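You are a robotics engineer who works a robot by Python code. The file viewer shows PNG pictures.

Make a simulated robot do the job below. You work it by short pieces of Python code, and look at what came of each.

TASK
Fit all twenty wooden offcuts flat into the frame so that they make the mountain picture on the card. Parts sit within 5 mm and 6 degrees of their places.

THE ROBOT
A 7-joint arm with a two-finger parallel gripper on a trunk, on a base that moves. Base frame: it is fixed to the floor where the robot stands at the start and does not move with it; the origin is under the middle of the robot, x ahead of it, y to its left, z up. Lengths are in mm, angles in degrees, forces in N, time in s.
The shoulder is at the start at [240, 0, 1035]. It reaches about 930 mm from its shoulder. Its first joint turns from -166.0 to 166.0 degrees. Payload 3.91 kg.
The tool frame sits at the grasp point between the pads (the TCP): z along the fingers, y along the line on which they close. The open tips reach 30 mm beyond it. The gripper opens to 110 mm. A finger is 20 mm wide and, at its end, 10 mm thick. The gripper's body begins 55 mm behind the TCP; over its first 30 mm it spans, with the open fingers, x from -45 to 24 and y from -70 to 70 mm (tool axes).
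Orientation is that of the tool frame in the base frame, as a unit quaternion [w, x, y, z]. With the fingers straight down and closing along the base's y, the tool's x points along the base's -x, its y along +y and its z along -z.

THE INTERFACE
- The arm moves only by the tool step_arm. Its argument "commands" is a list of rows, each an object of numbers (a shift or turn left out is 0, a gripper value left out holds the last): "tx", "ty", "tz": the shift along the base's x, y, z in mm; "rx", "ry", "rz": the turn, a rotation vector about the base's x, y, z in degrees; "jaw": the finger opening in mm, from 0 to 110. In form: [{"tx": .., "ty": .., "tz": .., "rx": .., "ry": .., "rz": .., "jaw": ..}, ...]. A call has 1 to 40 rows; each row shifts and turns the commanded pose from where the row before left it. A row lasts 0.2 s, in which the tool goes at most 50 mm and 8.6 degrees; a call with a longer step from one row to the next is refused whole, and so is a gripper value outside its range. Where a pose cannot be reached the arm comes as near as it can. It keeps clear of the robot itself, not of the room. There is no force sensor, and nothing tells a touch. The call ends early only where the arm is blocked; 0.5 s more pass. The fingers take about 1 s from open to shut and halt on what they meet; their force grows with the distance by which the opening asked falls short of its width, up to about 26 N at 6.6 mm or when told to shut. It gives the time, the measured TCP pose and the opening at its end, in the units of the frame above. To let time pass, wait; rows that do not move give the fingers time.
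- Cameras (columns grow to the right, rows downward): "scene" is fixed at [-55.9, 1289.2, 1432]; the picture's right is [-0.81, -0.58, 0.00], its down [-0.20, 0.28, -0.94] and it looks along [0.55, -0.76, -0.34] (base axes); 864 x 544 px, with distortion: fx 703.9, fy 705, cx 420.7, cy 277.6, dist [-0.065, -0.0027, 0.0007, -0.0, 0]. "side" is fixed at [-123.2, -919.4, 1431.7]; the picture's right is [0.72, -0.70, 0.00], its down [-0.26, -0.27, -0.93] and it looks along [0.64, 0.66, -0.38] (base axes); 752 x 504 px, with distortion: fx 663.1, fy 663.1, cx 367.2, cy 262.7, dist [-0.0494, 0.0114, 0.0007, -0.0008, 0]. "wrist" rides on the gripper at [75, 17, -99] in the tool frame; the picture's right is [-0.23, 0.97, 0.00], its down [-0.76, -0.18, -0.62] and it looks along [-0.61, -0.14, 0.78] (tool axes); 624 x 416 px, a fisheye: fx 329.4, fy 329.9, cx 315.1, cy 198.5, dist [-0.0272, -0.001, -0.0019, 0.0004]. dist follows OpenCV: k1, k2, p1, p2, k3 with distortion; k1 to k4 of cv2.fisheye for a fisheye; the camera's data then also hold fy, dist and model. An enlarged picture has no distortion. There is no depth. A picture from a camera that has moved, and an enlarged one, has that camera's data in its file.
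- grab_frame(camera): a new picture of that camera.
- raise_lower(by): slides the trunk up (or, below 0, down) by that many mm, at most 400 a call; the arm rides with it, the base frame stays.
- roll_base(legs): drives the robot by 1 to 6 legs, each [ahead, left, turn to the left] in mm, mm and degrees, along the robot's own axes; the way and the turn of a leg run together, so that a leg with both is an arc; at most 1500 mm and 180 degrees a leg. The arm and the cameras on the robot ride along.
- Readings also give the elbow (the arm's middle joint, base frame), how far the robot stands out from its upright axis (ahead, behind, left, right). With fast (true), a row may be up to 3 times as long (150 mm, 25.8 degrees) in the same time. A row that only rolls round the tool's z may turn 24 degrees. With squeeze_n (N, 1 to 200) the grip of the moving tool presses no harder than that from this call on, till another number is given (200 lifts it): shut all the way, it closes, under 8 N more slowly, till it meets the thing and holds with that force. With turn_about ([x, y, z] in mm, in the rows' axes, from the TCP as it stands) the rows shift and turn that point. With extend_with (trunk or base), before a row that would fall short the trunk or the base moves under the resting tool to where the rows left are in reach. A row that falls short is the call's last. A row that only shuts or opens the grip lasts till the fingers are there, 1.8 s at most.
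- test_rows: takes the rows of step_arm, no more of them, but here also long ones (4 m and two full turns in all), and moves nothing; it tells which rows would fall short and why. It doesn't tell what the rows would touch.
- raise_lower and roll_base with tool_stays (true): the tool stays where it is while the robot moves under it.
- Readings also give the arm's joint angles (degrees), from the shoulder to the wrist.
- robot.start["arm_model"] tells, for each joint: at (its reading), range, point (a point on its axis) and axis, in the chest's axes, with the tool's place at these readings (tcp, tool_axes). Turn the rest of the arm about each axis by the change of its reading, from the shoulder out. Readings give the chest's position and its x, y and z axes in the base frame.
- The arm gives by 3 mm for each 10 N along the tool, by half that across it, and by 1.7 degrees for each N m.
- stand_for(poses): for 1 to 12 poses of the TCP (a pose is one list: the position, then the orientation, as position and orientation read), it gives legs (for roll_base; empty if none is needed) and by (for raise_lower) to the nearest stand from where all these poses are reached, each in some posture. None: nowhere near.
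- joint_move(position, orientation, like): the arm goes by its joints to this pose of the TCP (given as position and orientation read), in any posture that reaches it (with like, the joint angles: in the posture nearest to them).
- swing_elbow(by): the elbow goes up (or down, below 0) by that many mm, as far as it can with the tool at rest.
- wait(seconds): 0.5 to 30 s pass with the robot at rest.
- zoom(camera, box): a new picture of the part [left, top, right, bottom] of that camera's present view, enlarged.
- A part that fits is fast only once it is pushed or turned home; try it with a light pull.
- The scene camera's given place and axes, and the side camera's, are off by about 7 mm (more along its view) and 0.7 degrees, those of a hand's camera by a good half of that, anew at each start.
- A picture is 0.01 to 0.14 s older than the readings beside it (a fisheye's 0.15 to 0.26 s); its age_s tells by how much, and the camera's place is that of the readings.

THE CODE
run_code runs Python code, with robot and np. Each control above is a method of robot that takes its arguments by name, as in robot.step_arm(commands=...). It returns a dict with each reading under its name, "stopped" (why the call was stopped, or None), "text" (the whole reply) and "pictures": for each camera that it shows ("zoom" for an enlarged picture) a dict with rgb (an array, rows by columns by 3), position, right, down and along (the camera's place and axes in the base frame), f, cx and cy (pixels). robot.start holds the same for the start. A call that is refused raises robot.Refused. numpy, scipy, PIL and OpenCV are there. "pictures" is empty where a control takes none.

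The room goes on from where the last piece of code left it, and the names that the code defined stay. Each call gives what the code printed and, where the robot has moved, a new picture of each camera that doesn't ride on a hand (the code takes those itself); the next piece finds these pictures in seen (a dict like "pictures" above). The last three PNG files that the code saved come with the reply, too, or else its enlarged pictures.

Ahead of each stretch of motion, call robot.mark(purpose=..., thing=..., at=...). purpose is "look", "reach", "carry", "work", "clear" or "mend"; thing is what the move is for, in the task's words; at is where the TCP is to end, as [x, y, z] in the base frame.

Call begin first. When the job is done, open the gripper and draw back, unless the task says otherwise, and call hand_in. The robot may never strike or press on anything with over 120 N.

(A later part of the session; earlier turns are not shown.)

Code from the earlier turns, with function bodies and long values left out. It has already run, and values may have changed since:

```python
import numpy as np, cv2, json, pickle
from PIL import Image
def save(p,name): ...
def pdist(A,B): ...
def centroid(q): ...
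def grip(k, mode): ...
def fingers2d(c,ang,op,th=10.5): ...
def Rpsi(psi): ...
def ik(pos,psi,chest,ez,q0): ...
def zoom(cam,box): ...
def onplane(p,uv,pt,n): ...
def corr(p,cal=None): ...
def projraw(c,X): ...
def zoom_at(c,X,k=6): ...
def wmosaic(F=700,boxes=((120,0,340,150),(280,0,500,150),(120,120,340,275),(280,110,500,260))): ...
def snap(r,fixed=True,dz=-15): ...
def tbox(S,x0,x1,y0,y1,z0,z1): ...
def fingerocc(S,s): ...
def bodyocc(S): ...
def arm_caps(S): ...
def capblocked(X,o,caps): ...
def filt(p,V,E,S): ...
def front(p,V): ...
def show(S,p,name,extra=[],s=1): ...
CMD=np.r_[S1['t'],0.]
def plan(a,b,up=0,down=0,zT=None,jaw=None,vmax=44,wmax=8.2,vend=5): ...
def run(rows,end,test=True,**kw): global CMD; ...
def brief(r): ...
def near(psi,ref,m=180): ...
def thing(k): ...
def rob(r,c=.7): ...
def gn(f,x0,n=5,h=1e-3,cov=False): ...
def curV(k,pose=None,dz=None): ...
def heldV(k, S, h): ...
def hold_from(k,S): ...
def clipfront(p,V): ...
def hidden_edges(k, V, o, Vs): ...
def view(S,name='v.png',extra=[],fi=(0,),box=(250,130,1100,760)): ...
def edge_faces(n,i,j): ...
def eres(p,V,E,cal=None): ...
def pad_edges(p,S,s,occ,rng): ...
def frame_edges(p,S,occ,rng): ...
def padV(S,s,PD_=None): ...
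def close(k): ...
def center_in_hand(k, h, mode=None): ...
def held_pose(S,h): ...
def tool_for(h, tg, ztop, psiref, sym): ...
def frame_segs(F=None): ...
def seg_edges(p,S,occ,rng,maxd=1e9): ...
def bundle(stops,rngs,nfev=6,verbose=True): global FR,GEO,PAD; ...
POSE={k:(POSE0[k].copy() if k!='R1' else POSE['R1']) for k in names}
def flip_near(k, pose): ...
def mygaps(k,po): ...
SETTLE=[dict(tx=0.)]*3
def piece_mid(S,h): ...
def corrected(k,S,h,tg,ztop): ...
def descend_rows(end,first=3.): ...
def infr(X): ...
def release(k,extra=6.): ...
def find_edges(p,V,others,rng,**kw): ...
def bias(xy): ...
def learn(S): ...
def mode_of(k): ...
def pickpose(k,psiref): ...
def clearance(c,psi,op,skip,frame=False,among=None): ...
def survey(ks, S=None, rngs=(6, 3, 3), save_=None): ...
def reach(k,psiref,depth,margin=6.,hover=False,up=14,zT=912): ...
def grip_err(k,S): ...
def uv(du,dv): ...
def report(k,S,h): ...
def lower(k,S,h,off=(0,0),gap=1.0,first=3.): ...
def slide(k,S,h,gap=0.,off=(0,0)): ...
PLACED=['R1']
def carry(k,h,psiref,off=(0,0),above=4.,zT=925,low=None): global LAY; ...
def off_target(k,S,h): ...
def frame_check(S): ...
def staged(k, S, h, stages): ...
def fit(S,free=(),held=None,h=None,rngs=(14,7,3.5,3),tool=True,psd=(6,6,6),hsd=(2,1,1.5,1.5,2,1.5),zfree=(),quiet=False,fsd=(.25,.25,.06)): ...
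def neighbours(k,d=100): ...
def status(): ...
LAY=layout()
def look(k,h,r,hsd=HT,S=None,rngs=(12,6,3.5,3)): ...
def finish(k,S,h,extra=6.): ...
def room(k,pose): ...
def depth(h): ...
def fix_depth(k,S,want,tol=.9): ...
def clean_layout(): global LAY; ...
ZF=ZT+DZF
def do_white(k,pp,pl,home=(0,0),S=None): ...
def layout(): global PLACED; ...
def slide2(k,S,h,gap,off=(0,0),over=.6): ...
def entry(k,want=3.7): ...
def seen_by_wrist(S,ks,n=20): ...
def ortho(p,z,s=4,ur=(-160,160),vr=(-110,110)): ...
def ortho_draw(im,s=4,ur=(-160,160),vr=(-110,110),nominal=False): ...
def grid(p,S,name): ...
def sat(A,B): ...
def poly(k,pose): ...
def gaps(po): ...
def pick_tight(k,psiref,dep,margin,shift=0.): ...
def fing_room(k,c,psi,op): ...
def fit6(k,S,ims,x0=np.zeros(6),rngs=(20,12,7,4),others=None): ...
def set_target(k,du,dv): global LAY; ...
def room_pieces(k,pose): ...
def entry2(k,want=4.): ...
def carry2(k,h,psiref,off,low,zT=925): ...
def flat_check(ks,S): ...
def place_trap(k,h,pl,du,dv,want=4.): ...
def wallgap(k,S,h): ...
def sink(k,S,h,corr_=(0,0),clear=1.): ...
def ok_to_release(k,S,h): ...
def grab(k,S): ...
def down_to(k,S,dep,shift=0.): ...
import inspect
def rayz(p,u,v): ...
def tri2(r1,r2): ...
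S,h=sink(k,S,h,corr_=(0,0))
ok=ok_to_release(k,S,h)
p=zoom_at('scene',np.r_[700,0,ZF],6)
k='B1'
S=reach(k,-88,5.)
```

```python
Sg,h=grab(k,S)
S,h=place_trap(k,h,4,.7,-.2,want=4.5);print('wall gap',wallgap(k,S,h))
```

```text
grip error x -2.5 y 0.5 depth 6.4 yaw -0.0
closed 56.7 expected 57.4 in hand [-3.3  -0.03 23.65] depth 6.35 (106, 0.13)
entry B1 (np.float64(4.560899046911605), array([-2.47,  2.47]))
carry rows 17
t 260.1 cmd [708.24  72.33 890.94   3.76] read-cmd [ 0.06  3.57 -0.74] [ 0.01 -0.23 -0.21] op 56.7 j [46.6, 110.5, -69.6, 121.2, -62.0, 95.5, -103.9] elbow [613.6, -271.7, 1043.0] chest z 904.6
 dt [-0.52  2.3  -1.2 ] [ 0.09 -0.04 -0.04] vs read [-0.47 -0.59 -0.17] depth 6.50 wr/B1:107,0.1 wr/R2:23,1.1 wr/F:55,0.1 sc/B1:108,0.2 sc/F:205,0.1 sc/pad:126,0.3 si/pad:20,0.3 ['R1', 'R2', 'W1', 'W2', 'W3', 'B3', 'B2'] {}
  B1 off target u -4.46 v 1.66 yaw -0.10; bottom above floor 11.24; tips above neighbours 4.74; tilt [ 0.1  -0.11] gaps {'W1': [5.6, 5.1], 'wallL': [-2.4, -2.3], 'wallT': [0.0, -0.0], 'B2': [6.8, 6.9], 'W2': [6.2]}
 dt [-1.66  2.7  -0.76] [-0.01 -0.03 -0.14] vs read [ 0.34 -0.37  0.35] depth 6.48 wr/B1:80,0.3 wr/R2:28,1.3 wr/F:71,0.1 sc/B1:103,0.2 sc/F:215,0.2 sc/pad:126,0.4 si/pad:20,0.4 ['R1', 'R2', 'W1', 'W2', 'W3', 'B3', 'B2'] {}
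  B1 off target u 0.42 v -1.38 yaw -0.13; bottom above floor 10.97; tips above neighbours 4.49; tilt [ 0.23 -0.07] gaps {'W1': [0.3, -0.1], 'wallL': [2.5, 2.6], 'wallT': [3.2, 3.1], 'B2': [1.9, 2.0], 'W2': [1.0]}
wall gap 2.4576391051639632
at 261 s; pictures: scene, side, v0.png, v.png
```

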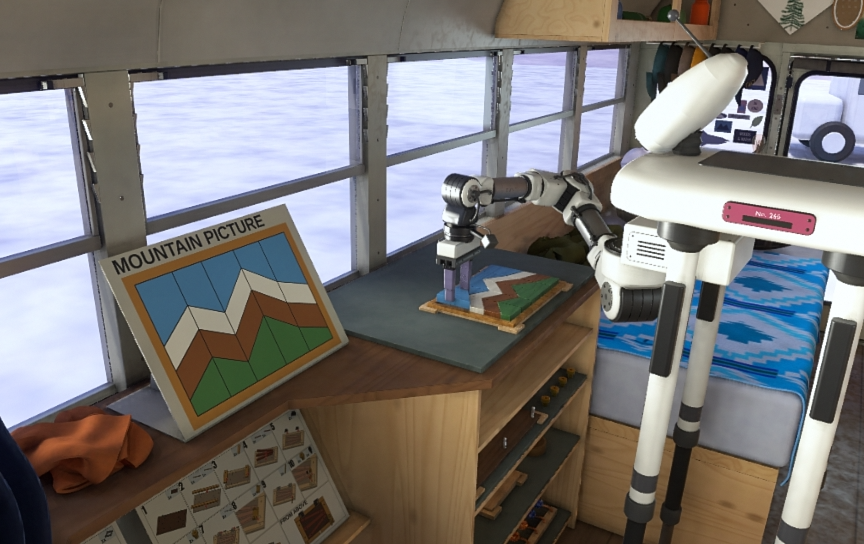

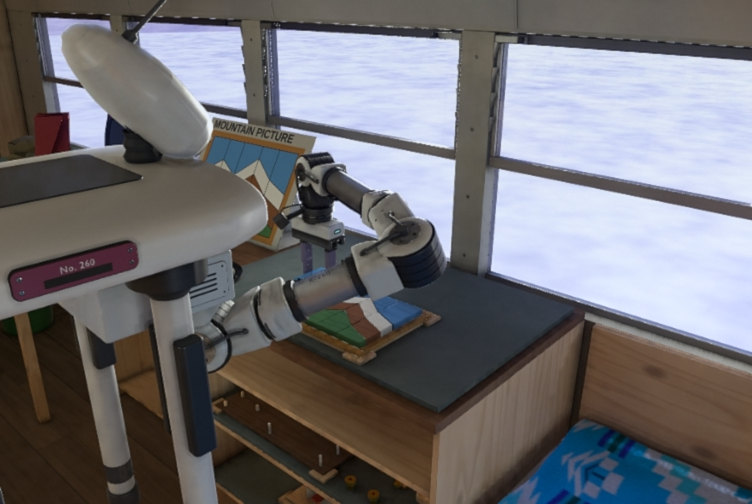

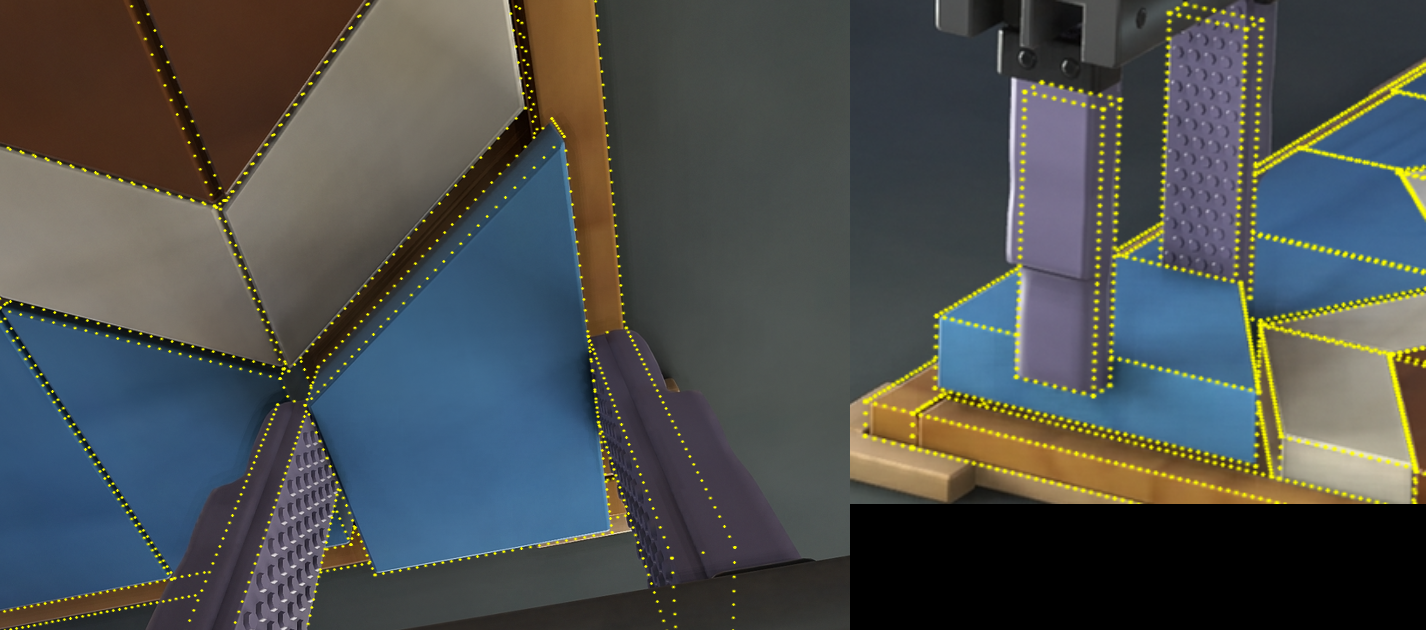

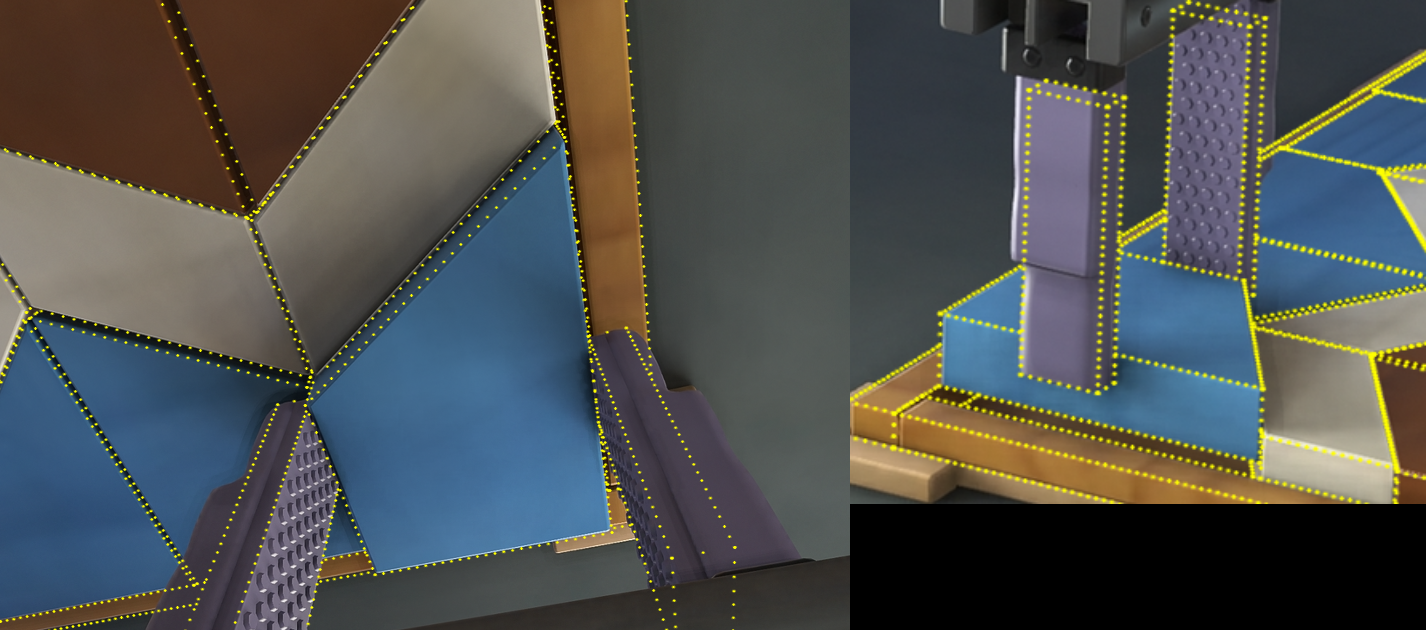

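```python
S,h=sink(k,S,h,corr_=(0,0));ok=ok_to_release(k,S,h);print(ok)
if ok:S=finish(k,S,h);view(S,'v1.png')
p=zoom_at('scene',np.r_[670,0,ZF],6);save(p,'z.png')
```

```text
sink by [ 0.    0.   -3.49  0.  ]
 dt [-0.46  3.37 -0.93] [-0.   -0.02 -0.17] vs read [0.01 0.05 0.41] depth 6.54 wr/B1:79,0.3 wr/F:59,0.1 sc/B1:70,0.2 sc/F:213,0.3 sc/pad:126,0.3 si/pad:17,0.6 ['R1', 'R2', 'W1', 'W2', 'W3', 'B3', 'B2'] {}
  B1 off target u -0.17 v -0.13 yaw -0.13; bottom above floor 7.37; tips above neighbours 0.83; tilt [ 0.34 -0.07] gaps {'W1': [1.9, 1.5], 'wallL': [1.8, 2.0], 'wallT': [2.0, 1.9], 'B2': [2.5, 2.6], 'W2': [2.4]}
True
released B1 shift [ 0.46 -0.07  0.18] from nominal u 0.6 v 0.1 yaw 0.1 {'W1': [1.9, 1.8], 'wallL': [2.1, 2.0], 'wallT': [1.4, 1.4], 'B2': [2.7, 2.7], 'W2': [2.9]} {('wr', 'B1'): (100, 0.21), ('sc', 'B1'): (50, 0.35)}
at 264 s; pictures: scene, side, v.png, v1.png, z.png
```

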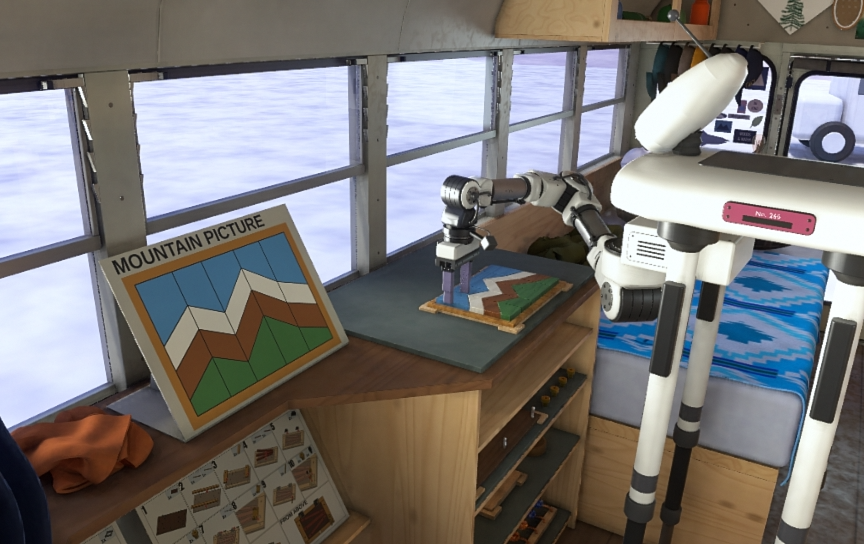

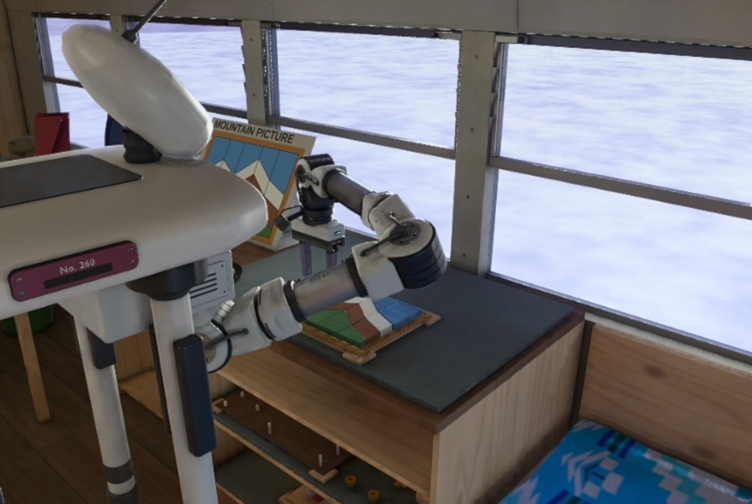

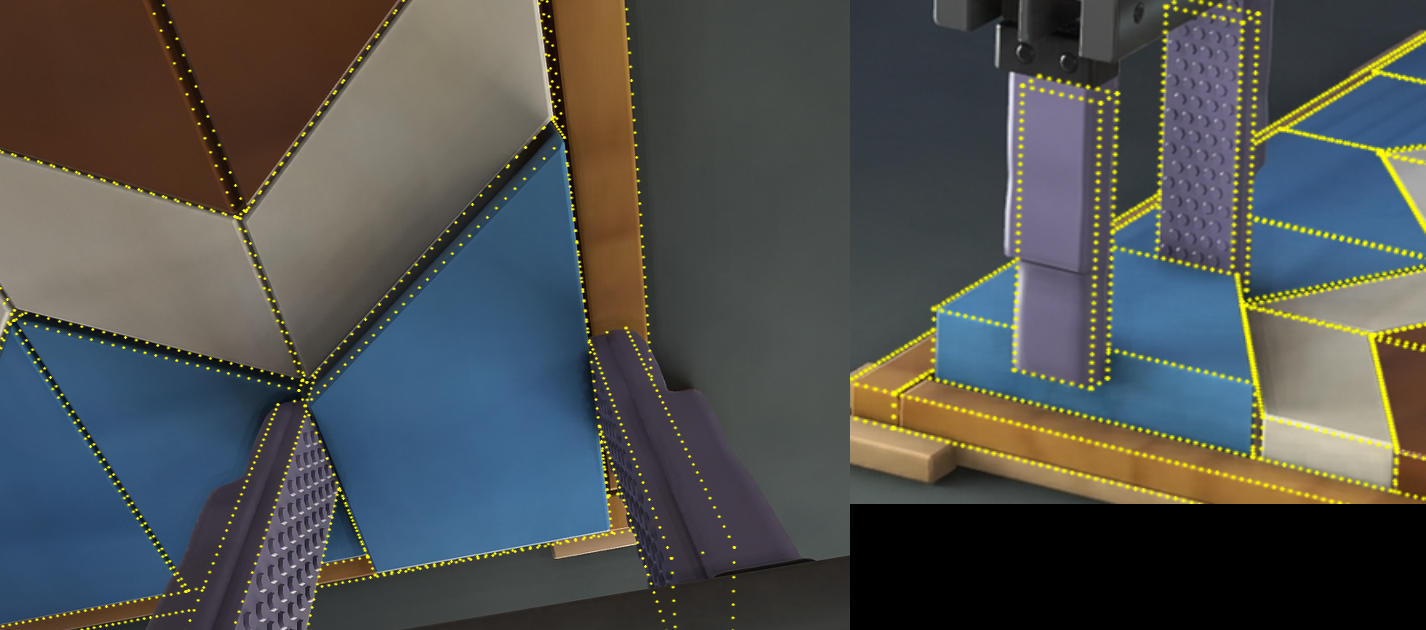

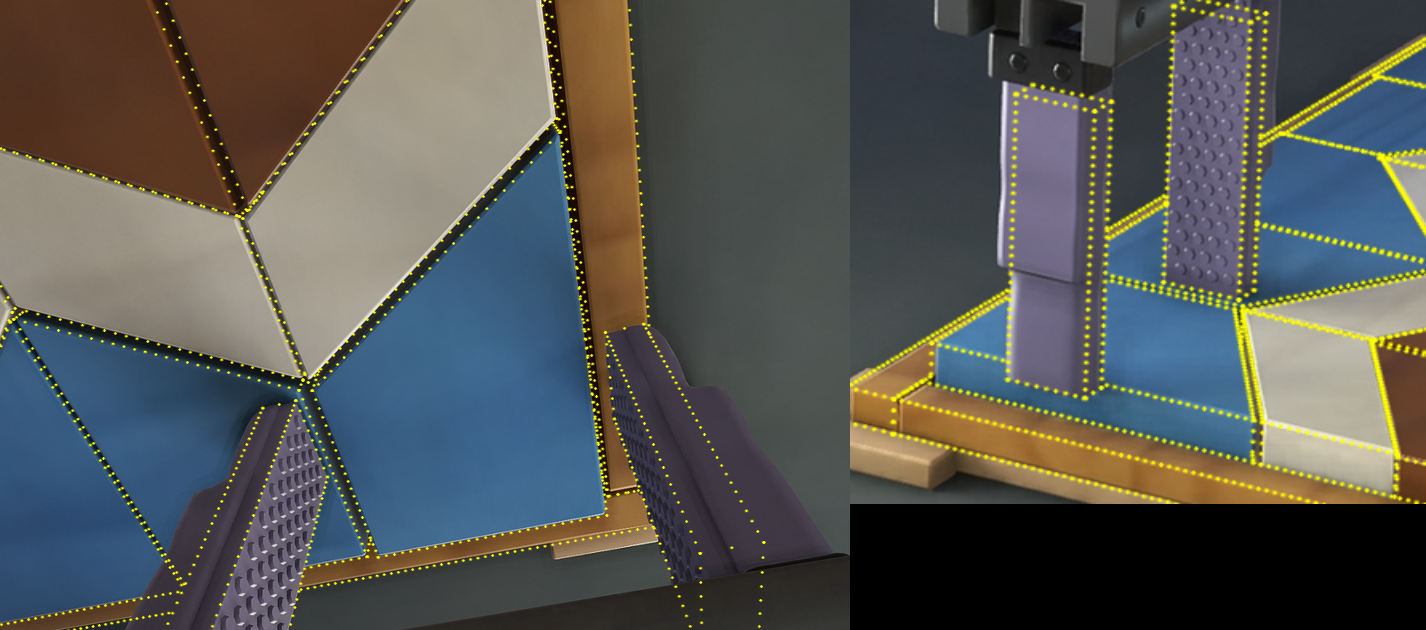

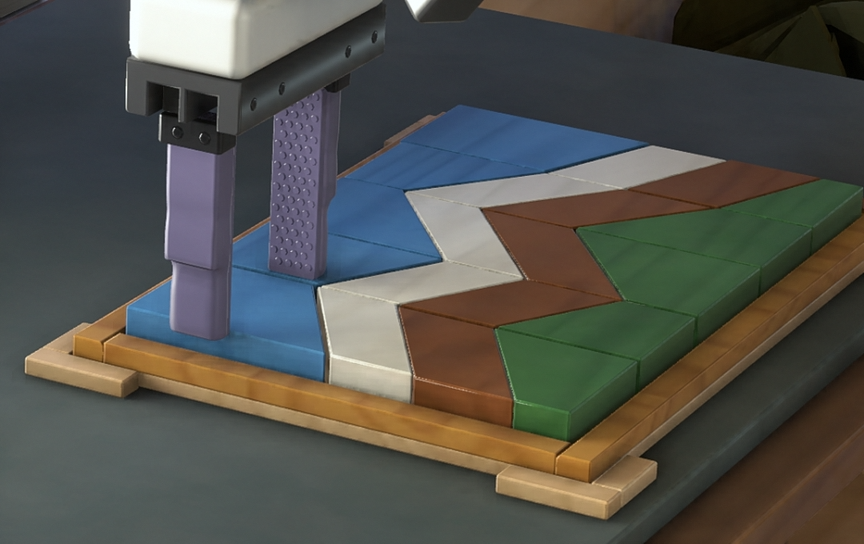

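```python
end=np.array([620.,-20.,1020.,CMD[3]])
rows,Q=plan(CMD,end,up=30,jaw=108);print(len(rows))
tx=robot.test_rows(commands=rows)['text'];print(tx)
if 'every row is in reach' in tx:
    robot.mark(purpose='clear',thing='the finished mountain picture',at=end[:3].tolist())
    r=run(rows+SETTLE,end,test=False);print(r['text'])
    w_=robot.grab_frame(camera='wrist')['pictures']['wrist'];Image.fromarray(w_['rgb']).resize((1248,832),Image.LANCZOS).save('w.png')
    p=zoom_at('scene',np.r_[660,-30,ZF],5.2);save(p,'z.png')
    p2=zoom_at('side',np.r_[660,-42,ZF],4);save(p2,'z2.png')
```

```text
9
every row is in reach
time_s: 266.0
position: [620.3, -16.9, 1018.2]
orientation: [0.002, -0.035, 0.999, 0.0]
grip_width: 108.5
joint angles: [63.6, 112.4, -43.3, 121.9, -43.2, 111.7, -106.4]
elbow: [525.5, -330.2, 1065.7]
joints allow a turn about the tool's z of: [20.0, -70.0]
trunk travel left (down, up): [-420.0, 262.0]
robot x, y, heading: [121.3, -51.4, 0.0]
stands out: [545.0, 340.0, 340.0, 345.0]
chest position: [259.8, -52.1, 904.3]
chest axes: [[1.0, -0.0001, 0.0], [0.0001, 1.0, 0.0], [0.0, 0.0, 1.0]]
at 266 s; pictures: scene, side, w.png, z.png, z2.png
```

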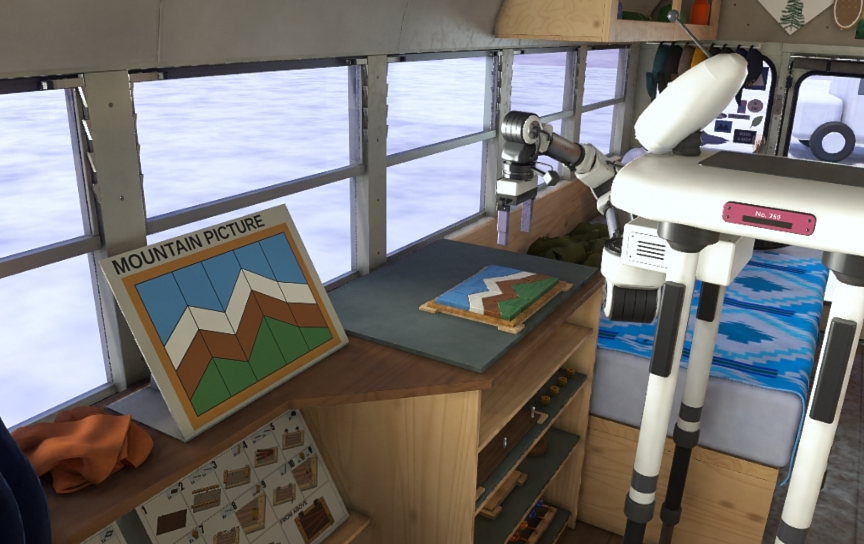

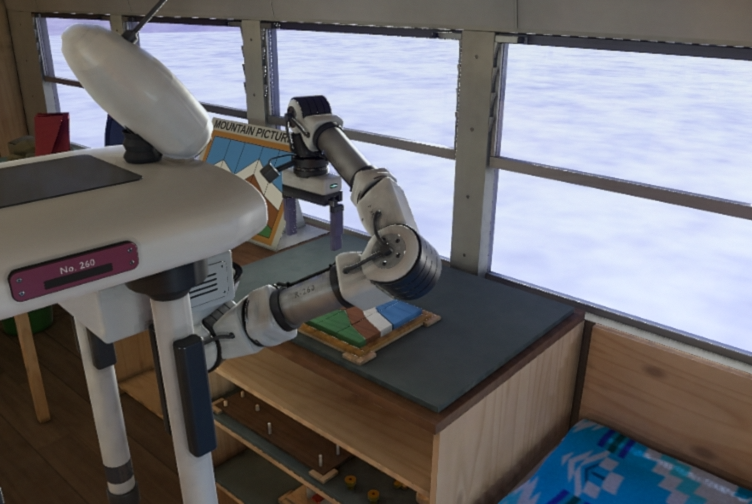

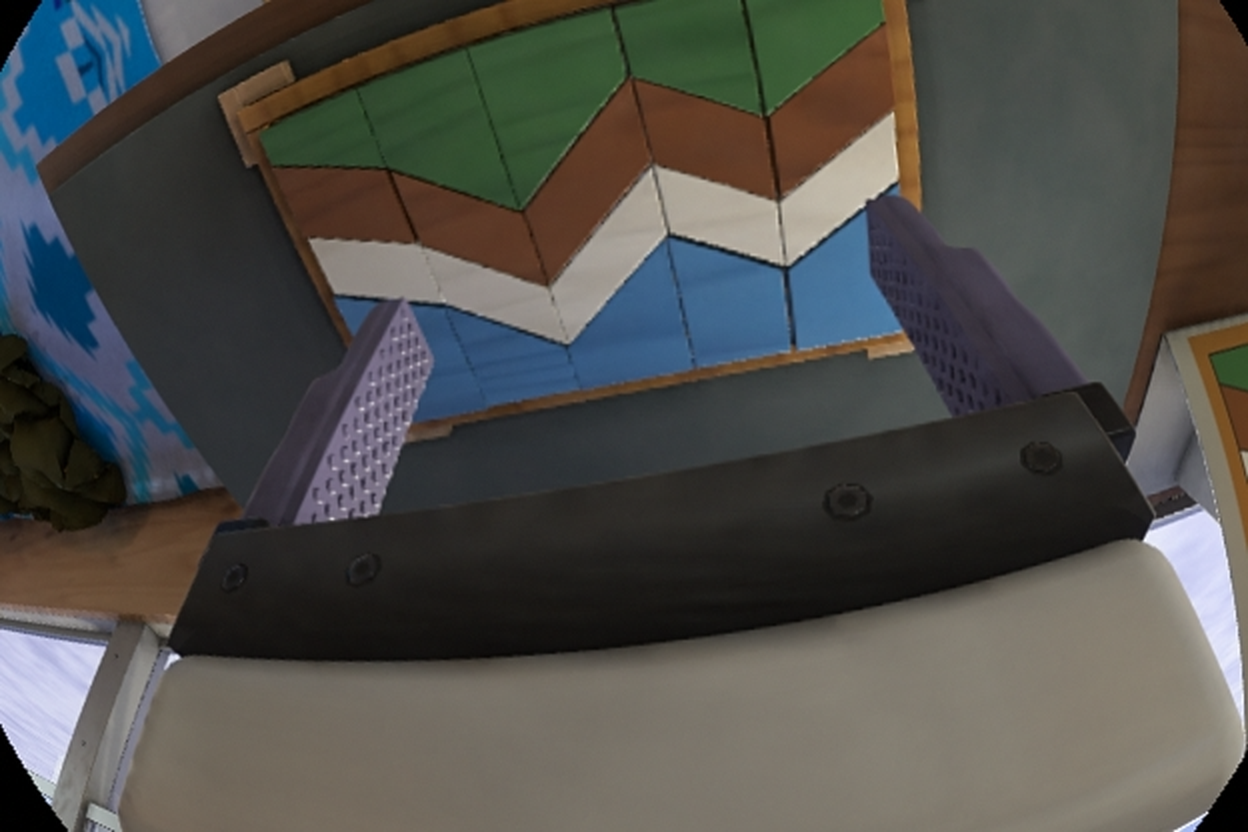

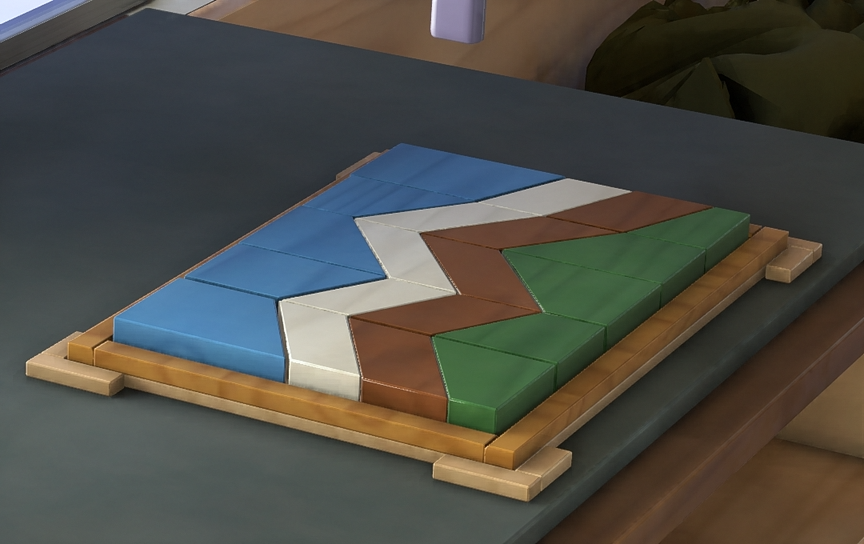

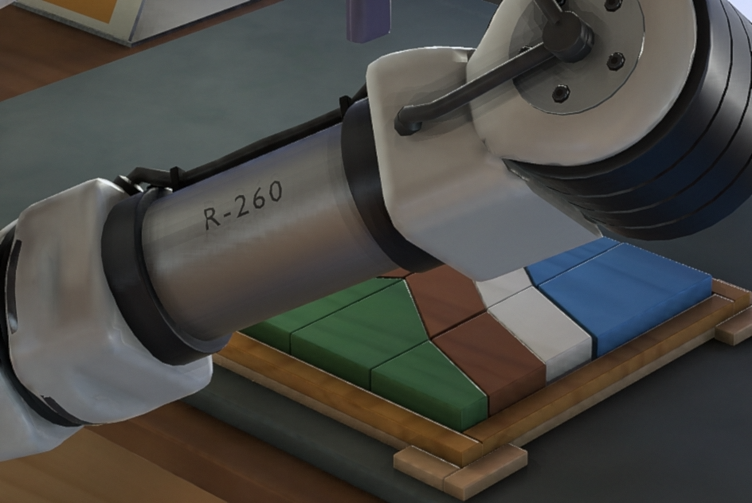

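```python
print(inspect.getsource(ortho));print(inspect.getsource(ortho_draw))
S=snap(r);fit(S,free=list(PLACED),psd={a:np.array((1.5,1.5,1.5)) for a in PLACED},quiet=True,rngs=(6,3.5,3))
print(len(PLACED));status()
im=ortho(p,ZF);print(type(im),getattr(im,'shape',None))
o=ortho_draw(im,nominal=True)
try:
    Image.fromarray(o).save('o.png')
except Exception as e:
    print(e)
pc=robot.zoom(camera='scene',box=[90,195,400,450])['pictures']['zoom'];save(pc,'card.png')
```

```text
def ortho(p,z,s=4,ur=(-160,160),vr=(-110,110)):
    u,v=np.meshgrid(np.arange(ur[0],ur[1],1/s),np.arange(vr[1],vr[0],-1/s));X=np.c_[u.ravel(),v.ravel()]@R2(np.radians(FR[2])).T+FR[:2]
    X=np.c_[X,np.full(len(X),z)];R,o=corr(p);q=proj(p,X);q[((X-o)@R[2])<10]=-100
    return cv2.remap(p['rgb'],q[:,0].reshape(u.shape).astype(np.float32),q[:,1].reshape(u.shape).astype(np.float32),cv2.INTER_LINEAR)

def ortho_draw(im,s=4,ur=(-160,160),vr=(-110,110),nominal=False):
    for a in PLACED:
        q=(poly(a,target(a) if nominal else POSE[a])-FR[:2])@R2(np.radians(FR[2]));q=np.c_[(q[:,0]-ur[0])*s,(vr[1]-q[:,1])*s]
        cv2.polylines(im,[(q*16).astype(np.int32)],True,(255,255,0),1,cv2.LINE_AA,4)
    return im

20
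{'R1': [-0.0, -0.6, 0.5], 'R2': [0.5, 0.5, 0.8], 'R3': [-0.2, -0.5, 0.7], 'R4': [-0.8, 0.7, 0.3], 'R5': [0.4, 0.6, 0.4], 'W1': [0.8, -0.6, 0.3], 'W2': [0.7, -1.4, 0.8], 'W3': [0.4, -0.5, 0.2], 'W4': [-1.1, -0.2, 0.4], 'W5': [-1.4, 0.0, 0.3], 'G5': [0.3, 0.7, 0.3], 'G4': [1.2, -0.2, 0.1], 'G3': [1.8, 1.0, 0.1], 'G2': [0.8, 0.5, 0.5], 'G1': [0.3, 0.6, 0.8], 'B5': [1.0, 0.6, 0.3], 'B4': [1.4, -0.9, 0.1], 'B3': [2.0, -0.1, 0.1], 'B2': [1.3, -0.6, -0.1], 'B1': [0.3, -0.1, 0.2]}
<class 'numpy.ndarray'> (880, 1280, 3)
at 266 s; pictures: o.png, card.png
```

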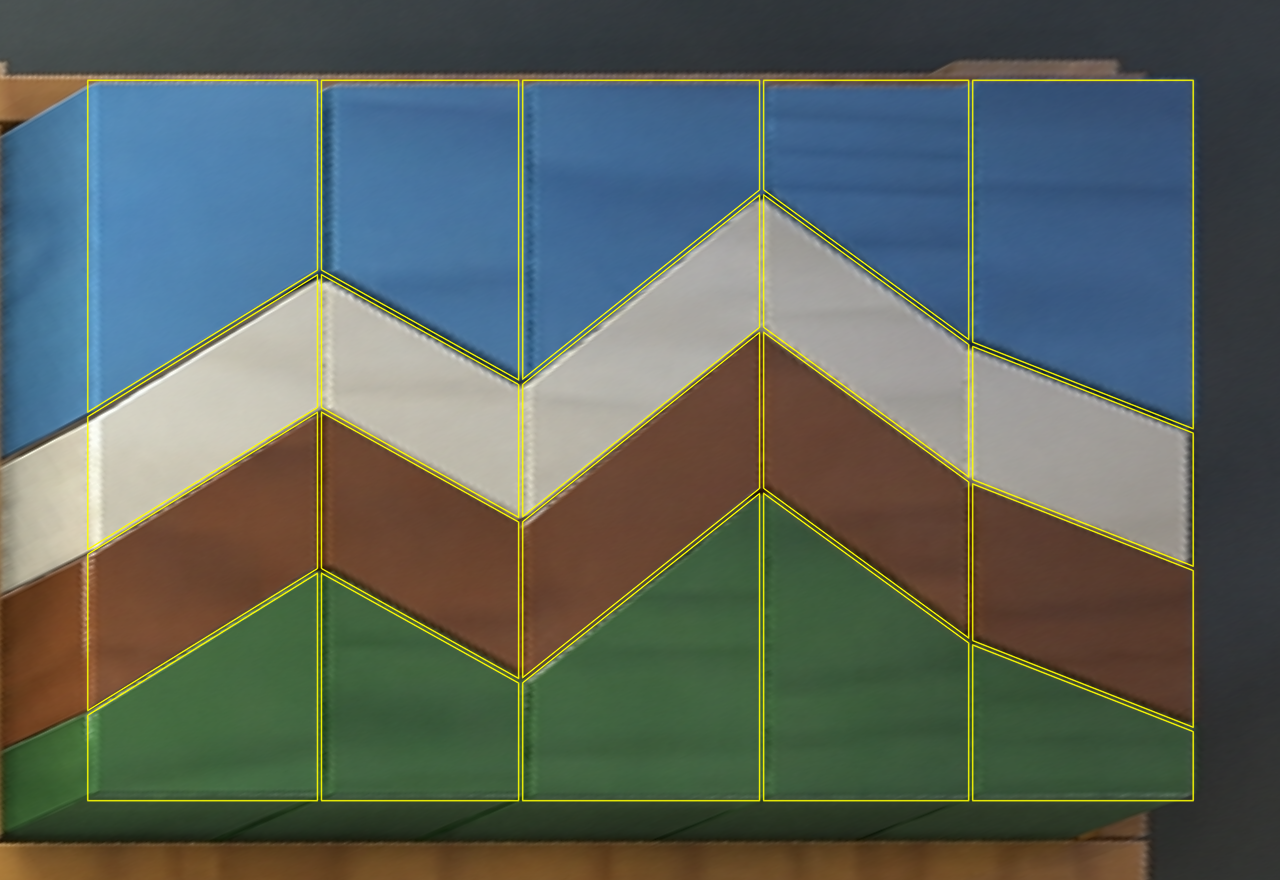

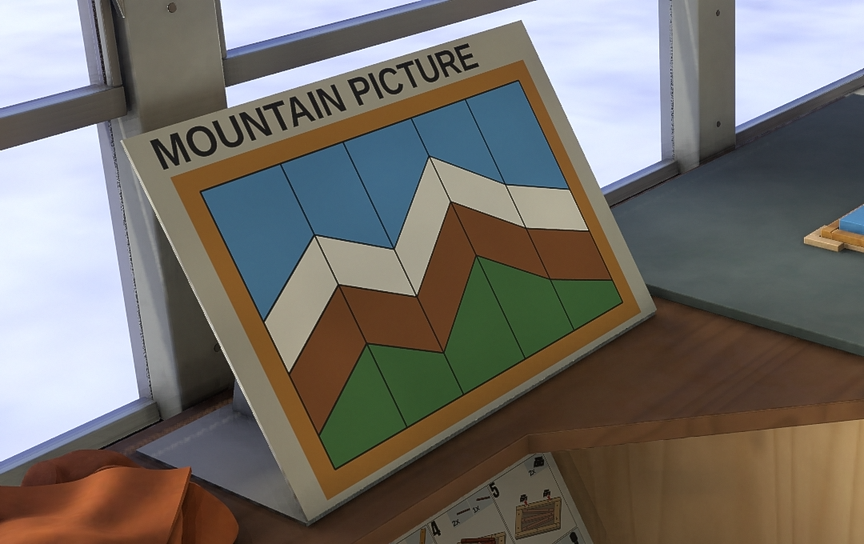

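Request:
hand_in()

```text
Handed in.
```

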